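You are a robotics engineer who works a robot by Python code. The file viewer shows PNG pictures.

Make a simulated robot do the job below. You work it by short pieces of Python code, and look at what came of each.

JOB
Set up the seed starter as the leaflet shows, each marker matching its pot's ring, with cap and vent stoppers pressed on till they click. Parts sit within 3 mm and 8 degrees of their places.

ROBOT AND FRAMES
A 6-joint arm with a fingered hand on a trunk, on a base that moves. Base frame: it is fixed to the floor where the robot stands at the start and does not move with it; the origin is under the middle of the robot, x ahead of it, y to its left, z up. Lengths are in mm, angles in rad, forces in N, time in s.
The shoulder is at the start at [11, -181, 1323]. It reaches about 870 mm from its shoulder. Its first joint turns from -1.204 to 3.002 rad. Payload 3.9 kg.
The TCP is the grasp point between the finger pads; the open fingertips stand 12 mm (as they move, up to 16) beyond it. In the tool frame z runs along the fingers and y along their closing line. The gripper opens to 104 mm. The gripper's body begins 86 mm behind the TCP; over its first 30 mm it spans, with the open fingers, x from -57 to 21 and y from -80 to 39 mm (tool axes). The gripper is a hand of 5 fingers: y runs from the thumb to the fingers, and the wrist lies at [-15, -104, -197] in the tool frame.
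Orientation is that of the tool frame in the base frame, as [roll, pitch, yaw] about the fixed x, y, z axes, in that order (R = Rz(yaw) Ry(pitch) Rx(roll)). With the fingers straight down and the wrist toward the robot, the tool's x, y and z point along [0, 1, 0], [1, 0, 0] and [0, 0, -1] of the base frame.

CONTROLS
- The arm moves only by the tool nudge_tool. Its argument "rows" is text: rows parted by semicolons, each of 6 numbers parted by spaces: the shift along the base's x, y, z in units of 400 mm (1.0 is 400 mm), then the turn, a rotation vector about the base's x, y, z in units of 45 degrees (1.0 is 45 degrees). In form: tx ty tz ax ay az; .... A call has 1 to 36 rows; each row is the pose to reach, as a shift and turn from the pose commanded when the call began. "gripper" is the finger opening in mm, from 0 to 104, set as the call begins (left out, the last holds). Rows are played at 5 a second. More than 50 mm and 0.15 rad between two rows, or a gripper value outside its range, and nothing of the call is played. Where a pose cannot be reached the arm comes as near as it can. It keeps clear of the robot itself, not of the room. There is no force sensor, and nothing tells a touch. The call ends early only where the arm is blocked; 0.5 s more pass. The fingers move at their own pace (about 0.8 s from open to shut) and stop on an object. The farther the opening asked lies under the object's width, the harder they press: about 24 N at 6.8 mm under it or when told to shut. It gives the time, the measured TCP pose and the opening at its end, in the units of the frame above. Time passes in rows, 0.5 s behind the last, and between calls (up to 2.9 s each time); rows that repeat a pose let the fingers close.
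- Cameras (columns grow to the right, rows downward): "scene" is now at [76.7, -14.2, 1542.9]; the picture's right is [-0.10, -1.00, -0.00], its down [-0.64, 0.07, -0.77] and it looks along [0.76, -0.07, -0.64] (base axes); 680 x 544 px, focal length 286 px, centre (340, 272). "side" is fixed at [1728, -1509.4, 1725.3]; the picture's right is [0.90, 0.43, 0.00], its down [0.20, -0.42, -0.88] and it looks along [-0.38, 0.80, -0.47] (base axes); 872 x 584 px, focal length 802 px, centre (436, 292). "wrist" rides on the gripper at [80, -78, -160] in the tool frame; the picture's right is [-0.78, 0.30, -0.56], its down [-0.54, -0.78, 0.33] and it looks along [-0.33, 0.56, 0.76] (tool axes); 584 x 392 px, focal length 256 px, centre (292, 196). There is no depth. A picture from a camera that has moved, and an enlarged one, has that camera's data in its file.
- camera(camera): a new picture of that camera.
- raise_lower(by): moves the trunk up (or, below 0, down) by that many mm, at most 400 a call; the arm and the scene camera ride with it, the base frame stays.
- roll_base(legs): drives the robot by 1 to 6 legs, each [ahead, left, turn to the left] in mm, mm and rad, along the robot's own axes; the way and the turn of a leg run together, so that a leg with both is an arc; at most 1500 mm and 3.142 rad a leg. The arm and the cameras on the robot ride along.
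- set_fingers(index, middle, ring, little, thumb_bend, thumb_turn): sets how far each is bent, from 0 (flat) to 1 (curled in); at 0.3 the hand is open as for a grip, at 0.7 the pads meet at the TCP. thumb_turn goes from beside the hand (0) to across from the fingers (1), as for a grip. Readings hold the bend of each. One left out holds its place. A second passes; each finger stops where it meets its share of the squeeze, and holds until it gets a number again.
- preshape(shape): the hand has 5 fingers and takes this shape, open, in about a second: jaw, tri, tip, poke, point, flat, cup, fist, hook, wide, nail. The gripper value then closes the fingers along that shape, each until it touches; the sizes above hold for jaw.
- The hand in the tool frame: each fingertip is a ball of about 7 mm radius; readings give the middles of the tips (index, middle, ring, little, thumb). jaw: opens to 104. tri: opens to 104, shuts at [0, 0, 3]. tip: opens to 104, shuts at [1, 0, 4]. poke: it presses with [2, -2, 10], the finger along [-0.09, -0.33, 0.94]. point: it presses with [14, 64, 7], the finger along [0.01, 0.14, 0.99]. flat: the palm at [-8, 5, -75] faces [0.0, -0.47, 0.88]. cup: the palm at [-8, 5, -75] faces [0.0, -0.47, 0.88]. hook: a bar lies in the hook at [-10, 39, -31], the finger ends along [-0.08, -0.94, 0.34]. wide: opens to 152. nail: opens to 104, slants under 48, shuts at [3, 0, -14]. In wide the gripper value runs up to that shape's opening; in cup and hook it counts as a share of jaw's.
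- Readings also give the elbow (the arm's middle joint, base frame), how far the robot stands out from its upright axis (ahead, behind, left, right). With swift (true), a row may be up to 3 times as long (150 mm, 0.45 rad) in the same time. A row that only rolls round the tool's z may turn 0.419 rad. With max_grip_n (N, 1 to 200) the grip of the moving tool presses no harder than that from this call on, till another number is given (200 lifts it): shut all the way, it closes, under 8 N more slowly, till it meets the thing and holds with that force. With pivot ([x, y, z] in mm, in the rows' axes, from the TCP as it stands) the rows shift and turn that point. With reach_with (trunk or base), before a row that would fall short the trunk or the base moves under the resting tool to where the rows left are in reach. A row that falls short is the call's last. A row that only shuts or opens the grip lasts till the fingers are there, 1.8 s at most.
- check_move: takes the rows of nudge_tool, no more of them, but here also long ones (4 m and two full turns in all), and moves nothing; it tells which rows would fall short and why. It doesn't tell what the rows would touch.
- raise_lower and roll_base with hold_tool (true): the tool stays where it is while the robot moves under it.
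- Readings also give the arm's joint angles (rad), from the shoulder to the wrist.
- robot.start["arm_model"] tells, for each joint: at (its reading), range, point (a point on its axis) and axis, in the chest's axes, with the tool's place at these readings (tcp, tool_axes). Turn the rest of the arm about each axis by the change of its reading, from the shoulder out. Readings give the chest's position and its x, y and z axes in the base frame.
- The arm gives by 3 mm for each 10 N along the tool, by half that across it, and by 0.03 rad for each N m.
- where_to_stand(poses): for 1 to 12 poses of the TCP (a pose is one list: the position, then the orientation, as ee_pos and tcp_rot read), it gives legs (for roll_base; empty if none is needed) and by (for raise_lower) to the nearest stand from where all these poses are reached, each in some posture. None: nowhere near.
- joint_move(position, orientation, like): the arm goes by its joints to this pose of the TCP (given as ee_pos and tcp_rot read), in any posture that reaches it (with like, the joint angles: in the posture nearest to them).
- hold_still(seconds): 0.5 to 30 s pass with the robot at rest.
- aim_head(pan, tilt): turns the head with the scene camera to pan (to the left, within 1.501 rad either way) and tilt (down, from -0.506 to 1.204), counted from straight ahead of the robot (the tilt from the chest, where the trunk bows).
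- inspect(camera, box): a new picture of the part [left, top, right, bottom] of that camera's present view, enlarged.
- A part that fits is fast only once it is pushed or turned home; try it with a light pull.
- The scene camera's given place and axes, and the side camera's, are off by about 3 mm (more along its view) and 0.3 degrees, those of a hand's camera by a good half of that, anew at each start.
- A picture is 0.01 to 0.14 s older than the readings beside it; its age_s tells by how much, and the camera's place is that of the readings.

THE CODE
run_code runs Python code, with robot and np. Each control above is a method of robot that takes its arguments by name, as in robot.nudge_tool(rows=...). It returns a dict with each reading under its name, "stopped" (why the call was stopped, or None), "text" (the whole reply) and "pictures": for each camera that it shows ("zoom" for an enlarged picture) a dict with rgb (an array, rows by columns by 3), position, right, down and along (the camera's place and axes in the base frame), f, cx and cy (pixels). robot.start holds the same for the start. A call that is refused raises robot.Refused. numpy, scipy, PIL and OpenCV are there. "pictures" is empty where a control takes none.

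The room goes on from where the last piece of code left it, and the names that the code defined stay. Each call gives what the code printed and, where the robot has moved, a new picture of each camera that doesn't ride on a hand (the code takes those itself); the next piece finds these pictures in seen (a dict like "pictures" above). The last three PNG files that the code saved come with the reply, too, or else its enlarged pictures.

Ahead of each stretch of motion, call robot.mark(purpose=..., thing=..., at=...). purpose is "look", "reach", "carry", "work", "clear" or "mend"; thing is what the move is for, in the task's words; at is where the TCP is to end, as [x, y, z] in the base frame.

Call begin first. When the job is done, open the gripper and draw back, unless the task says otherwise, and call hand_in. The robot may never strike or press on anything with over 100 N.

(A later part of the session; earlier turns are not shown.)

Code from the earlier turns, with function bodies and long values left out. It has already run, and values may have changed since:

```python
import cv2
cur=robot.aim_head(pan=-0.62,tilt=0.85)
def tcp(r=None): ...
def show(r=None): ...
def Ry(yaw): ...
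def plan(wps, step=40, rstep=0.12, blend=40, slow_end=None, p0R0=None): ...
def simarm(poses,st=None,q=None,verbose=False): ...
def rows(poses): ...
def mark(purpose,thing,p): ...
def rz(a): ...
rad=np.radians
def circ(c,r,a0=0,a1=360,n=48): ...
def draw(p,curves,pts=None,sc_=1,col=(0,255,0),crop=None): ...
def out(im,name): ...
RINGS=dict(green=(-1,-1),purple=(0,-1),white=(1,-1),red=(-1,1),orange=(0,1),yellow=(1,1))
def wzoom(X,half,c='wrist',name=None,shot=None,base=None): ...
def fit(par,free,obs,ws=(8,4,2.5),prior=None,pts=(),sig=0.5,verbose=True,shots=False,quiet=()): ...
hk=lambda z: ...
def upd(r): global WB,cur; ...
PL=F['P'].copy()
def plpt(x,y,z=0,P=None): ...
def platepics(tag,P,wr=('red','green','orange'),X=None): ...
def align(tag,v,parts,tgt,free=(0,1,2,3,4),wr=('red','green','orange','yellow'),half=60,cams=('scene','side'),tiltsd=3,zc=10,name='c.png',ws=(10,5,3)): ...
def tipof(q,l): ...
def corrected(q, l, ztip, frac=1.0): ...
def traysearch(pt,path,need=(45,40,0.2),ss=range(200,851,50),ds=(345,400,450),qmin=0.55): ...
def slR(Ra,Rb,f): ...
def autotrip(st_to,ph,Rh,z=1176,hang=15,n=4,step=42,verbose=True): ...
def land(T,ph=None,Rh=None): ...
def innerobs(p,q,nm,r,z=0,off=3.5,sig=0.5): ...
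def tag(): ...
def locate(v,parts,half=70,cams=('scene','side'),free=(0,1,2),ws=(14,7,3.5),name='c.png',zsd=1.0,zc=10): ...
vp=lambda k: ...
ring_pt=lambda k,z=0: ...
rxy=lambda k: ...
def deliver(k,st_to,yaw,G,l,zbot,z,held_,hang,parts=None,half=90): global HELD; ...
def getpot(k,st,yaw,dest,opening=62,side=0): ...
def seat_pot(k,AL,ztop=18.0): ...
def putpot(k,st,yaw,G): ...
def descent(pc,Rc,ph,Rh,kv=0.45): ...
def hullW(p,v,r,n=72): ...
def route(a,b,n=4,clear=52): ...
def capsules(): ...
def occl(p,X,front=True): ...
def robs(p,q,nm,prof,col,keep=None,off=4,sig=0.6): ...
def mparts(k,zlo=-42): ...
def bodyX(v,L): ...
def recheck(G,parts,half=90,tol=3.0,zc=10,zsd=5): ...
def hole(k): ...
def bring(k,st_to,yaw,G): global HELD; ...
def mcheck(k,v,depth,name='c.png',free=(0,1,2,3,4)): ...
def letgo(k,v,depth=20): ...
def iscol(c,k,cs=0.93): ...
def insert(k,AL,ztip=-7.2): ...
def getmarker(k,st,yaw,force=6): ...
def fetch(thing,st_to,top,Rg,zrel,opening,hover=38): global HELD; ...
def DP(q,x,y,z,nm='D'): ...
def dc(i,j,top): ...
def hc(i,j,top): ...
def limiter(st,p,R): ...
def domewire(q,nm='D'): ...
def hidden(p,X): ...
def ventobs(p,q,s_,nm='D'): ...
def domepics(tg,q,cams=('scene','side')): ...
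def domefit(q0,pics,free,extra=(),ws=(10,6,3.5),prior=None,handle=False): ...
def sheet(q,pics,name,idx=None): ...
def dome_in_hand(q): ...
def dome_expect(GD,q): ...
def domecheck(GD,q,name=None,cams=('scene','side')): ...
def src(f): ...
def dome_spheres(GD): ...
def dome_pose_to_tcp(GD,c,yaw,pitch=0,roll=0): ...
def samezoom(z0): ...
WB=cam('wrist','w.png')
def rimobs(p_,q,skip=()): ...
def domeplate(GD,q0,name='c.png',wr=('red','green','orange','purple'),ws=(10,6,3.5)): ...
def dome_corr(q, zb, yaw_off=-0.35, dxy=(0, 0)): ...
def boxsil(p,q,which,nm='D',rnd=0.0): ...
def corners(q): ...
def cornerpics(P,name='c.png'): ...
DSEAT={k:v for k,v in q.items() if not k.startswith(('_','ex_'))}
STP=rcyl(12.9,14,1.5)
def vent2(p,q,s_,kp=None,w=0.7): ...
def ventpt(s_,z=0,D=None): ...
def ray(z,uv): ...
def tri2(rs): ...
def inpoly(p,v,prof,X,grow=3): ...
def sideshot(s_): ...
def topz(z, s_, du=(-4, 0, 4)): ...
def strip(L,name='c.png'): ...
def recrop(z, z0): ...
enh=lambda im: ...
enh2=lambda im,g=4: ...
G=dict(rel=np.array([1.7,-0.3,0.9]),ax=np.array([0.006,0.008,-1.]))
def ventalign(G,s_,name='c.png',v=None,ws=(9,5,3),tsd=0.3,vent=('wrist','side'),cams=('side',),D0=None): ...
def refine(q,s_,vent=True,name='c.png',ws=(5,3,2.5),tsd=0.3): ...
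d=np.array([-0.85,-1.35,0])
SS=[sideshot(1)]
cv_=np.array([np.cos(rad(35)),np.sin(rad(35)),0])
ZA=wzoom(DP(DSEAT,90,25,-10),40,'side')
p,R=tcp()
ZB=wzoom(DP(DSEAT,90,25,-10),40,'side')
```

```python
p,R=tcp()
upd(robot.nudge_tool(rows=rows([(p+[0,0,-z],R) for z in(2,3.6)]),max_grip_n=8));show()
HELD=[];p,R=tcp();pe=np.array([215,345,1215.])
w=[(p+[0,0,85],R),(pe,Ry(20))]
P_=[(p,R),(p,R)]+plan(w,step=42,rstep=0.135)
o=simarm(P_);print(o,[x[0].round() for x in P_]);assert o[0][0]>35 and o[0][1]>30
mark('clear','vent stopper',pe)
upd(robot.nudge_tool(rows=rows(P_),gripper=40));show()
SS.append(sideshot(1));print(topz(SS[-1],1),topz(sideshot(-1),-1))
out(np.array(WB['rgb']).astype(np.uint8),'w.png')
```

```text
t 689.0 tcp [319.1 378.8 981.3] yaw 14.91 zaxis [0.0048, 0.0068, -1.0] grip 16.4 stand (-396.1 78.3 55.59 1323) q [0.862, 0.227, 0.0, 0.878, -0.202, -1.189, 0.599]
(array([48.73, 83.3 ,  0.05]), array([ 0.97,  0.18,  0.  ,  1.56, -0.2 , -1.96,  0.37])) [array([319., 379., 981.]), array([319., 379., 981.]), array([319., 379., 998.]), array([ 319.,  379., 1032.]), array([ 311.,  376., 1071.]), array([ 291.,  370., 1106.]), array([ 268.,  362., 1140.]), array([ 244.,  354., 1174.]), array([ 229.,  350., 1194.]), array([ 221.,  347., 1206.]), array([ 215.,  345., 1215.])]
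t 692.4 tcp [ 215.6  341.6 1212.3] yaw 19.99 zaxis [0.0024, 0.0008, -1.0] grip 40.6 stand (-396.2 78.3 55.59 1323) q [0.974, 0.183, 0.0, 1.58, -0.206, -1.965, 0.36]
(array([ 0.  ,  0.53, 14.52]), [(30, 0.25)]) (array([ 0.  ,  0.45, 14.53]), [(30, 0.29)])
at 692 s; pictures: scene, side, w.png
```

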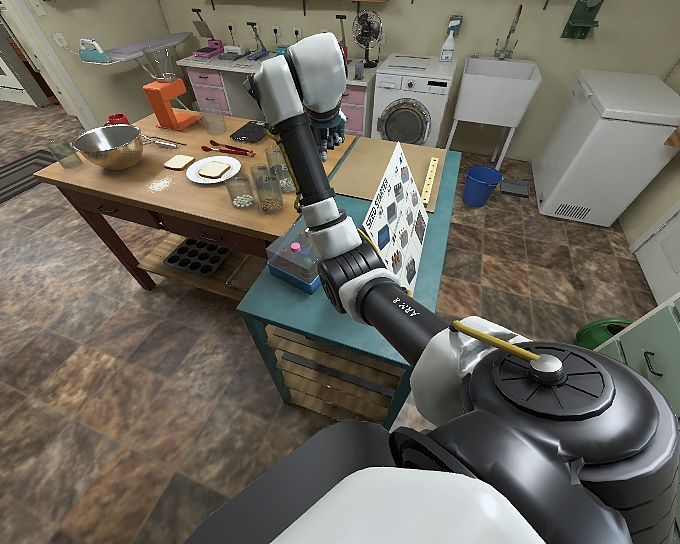

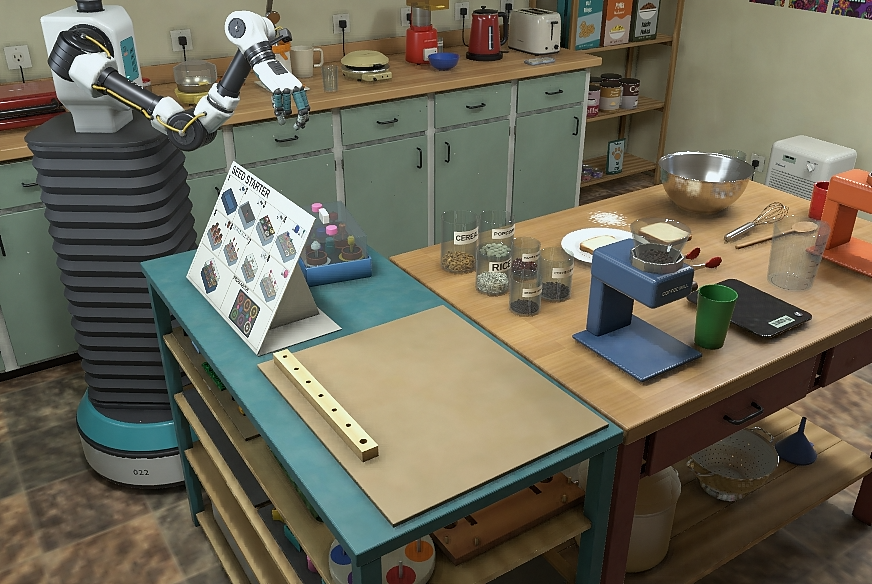

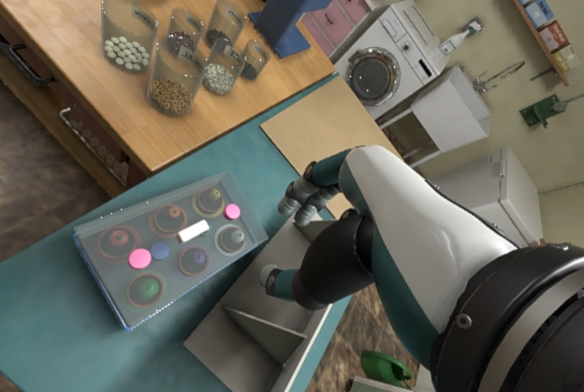

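```python
q={k:np.array(x) for k,x in DSEAT.items()};tg=tag()
pics=[wzoom(DP(q,0,0,-25),115,'wrist',shot='w'+tg,base=WB),wzoom(DP(q,0,0,-25),57,'scene',shot='scene'+tg),wzoom(DP(q,0,0,-25),73,'side',shot='side'+tg)]
pp,o=platepics(tg,PL,('red','green','orange','purple','yellow','white'),plpt(0,0,25));q['P']=PL.copy()
q['a']=np.r_[ventpt(-1,14),0,0,0,0];q['b']=np.r_[ventpt(1,14),0,0,0,0]
pr={'D':(q['D'].copy(),[3,3,2,1,1,1]),'P':(PL,[3,3,1.5,1,.1,.1])}
for w_ in(8,5,3):
    ob=[robs(p_,q,n_,STP,'pink') for n_ in 'ab' for p_ in pics];n0=len(ob)
    ob+=sum([boxsil(p_,q,'dd') for p_ in pics],[])
    q=fit({k:v for k,v in q.items() if not k.startswith('_')},['D',('P',[0,1,2,3]),('a',[0,1,2]),('b',[0,1,2])],ob+o,ws=(w_,),shots=True,verbose=False,prior=pr)
P=q['P'];inP=lambda X:(rz(-rad(P[3]))@(X-P[:3])).round(1)
print('D',q['D'].round(2),'P',P[:4].round(2),'dome top in plate',inP(q['D'][:3]),'stoppers',inP(q['a'][:3]),inP(q['b'][:3]));print(q['_res'][:len(ob)],[r_[0] for r_ in q['_res'][len(ob):]]);print(corners(q))
ims=[]
for p_ in (pics[0],pics[2]):
    cs=[circ(plpt(RINGS[k][0]*80,RINGS[k][1]*42,54.7-1,P),2.5,0,359.9) for k in RINGS]
    old=p_.get('ex');p_['ex']=q['ex_'+p_['shot']];im=draw(p_,cs,None,2 if p_ is pics[0] else 1);p_['ex']=old;ims.append(cv2.resize(im,None,fx=700/im.shape[0],fy=700/im.shape[0],interpolation=cv2.INTER_CUBIC))
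out(np.hstack(ims),'c.png')
out(cv2.resize(np.array(pics[1]['rgb']).astype(np.uint8),None,fx=1.4,fy=1.4,interpolation=cv2.INTER_CUBIC),'h.png')
```

```text
D [244.67 393.9  963.03 -12.25  -0.43   0.16] P [245.4  394.41 900.28 -11.69] dome top in plate [-0.6 -0.6 62.8] stoppers [-75.5  -0.7  79.8] [74.4 -1.2 79.9]
[(31, 0.19), (63, 0.27), (52, 0.14), (23, 0.14), (0, None), (64, 0.22), (26, 0.24), (20, 0.94), (28, 0.15), (28, 0.97), (19, 2.63), (20, 0.31), (14, 0.21), (26, 0.17), (20, 0.59)] [7, 18, 16, 0, 18, 10, 8, 0, 0, 12, 8, 1, 4, 3, 4, 0, 6, 11]
[[-119.3  -72.8   -3.7]
 [-117.9   74.2   -3.2]
 [ 117.6  -75.1   -1.9]
 [ 119.1   71.9   -1.4]]
at 692 s; pictures: h.png
```

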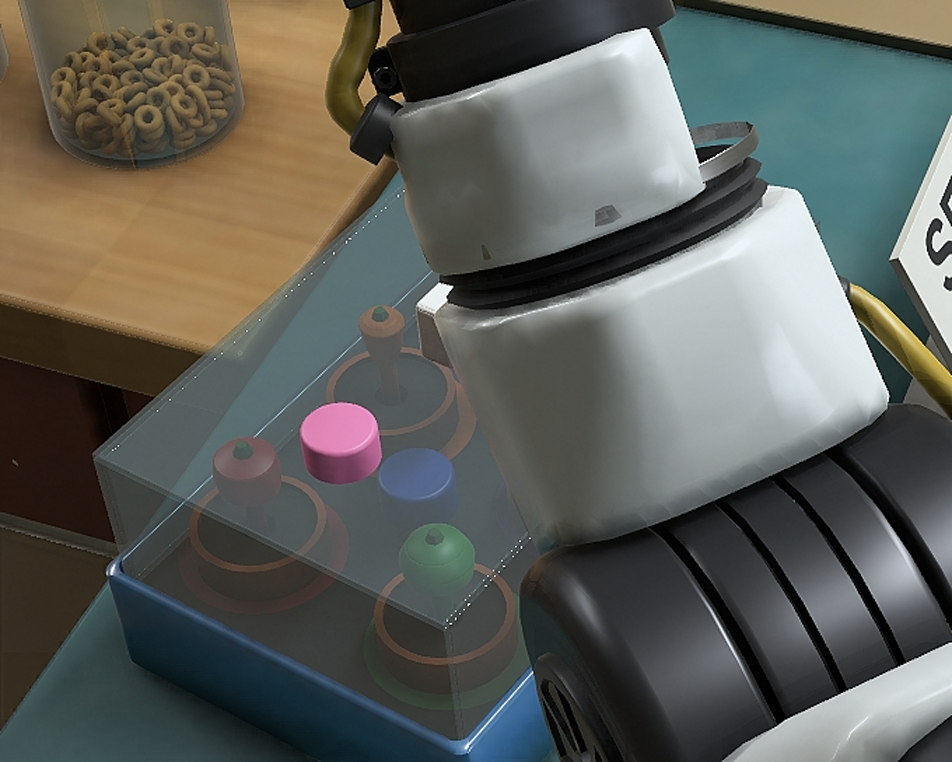

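```python
out(ims[0],'a.png');out(ims[1],'b.png')
```

```text
at 692 s; pictures: a.png, b.png
```

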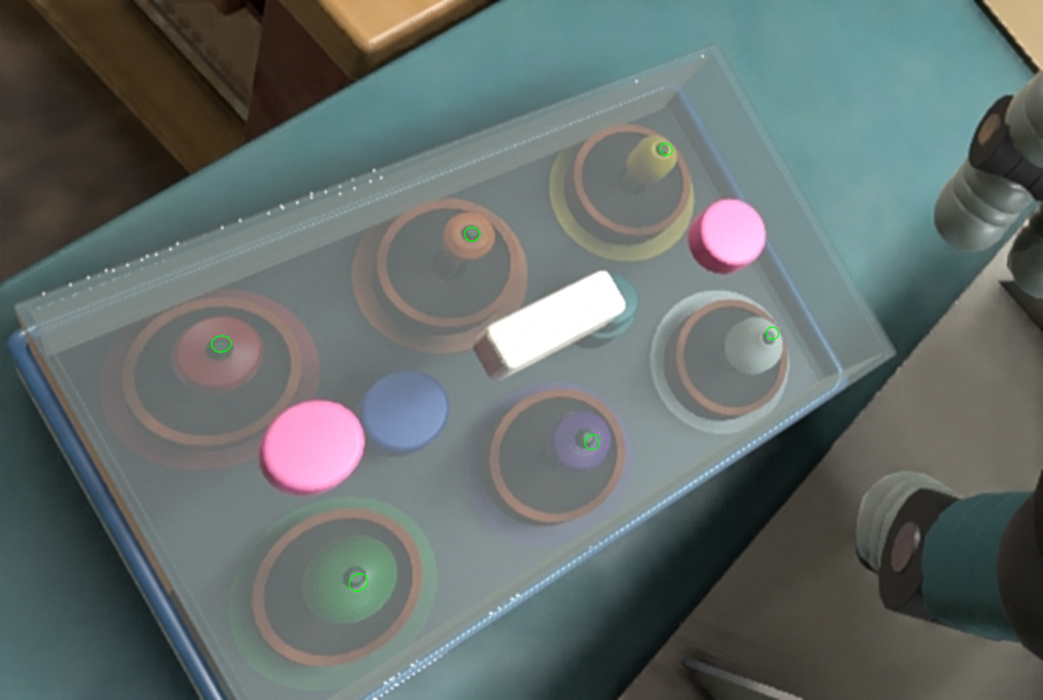

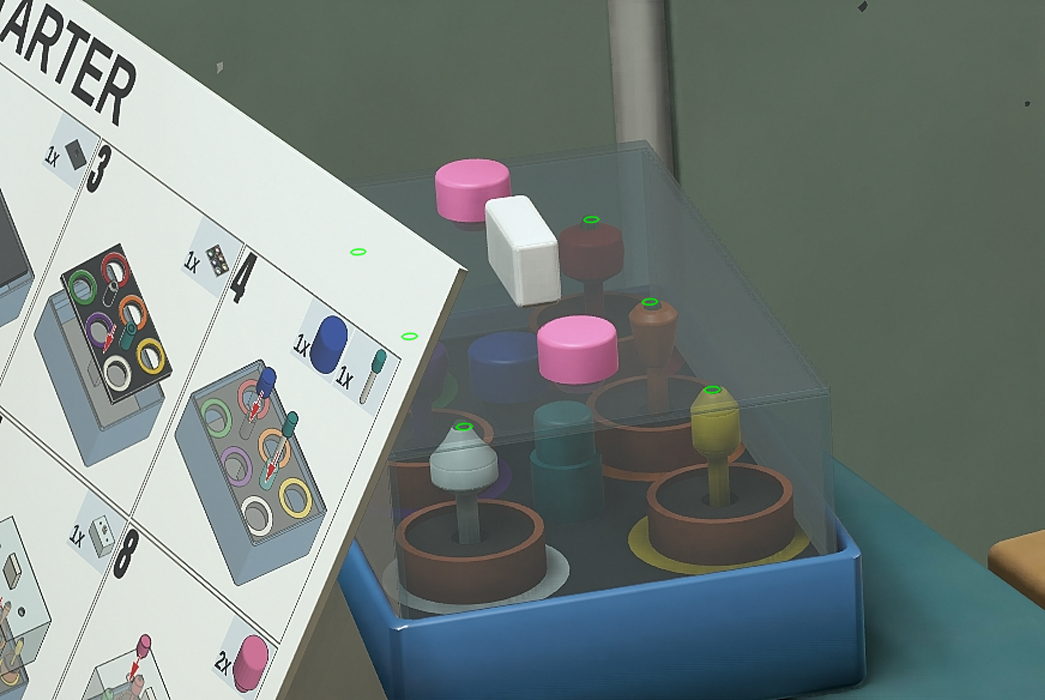

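Request:
hand_in()

```text
Handed in.
```

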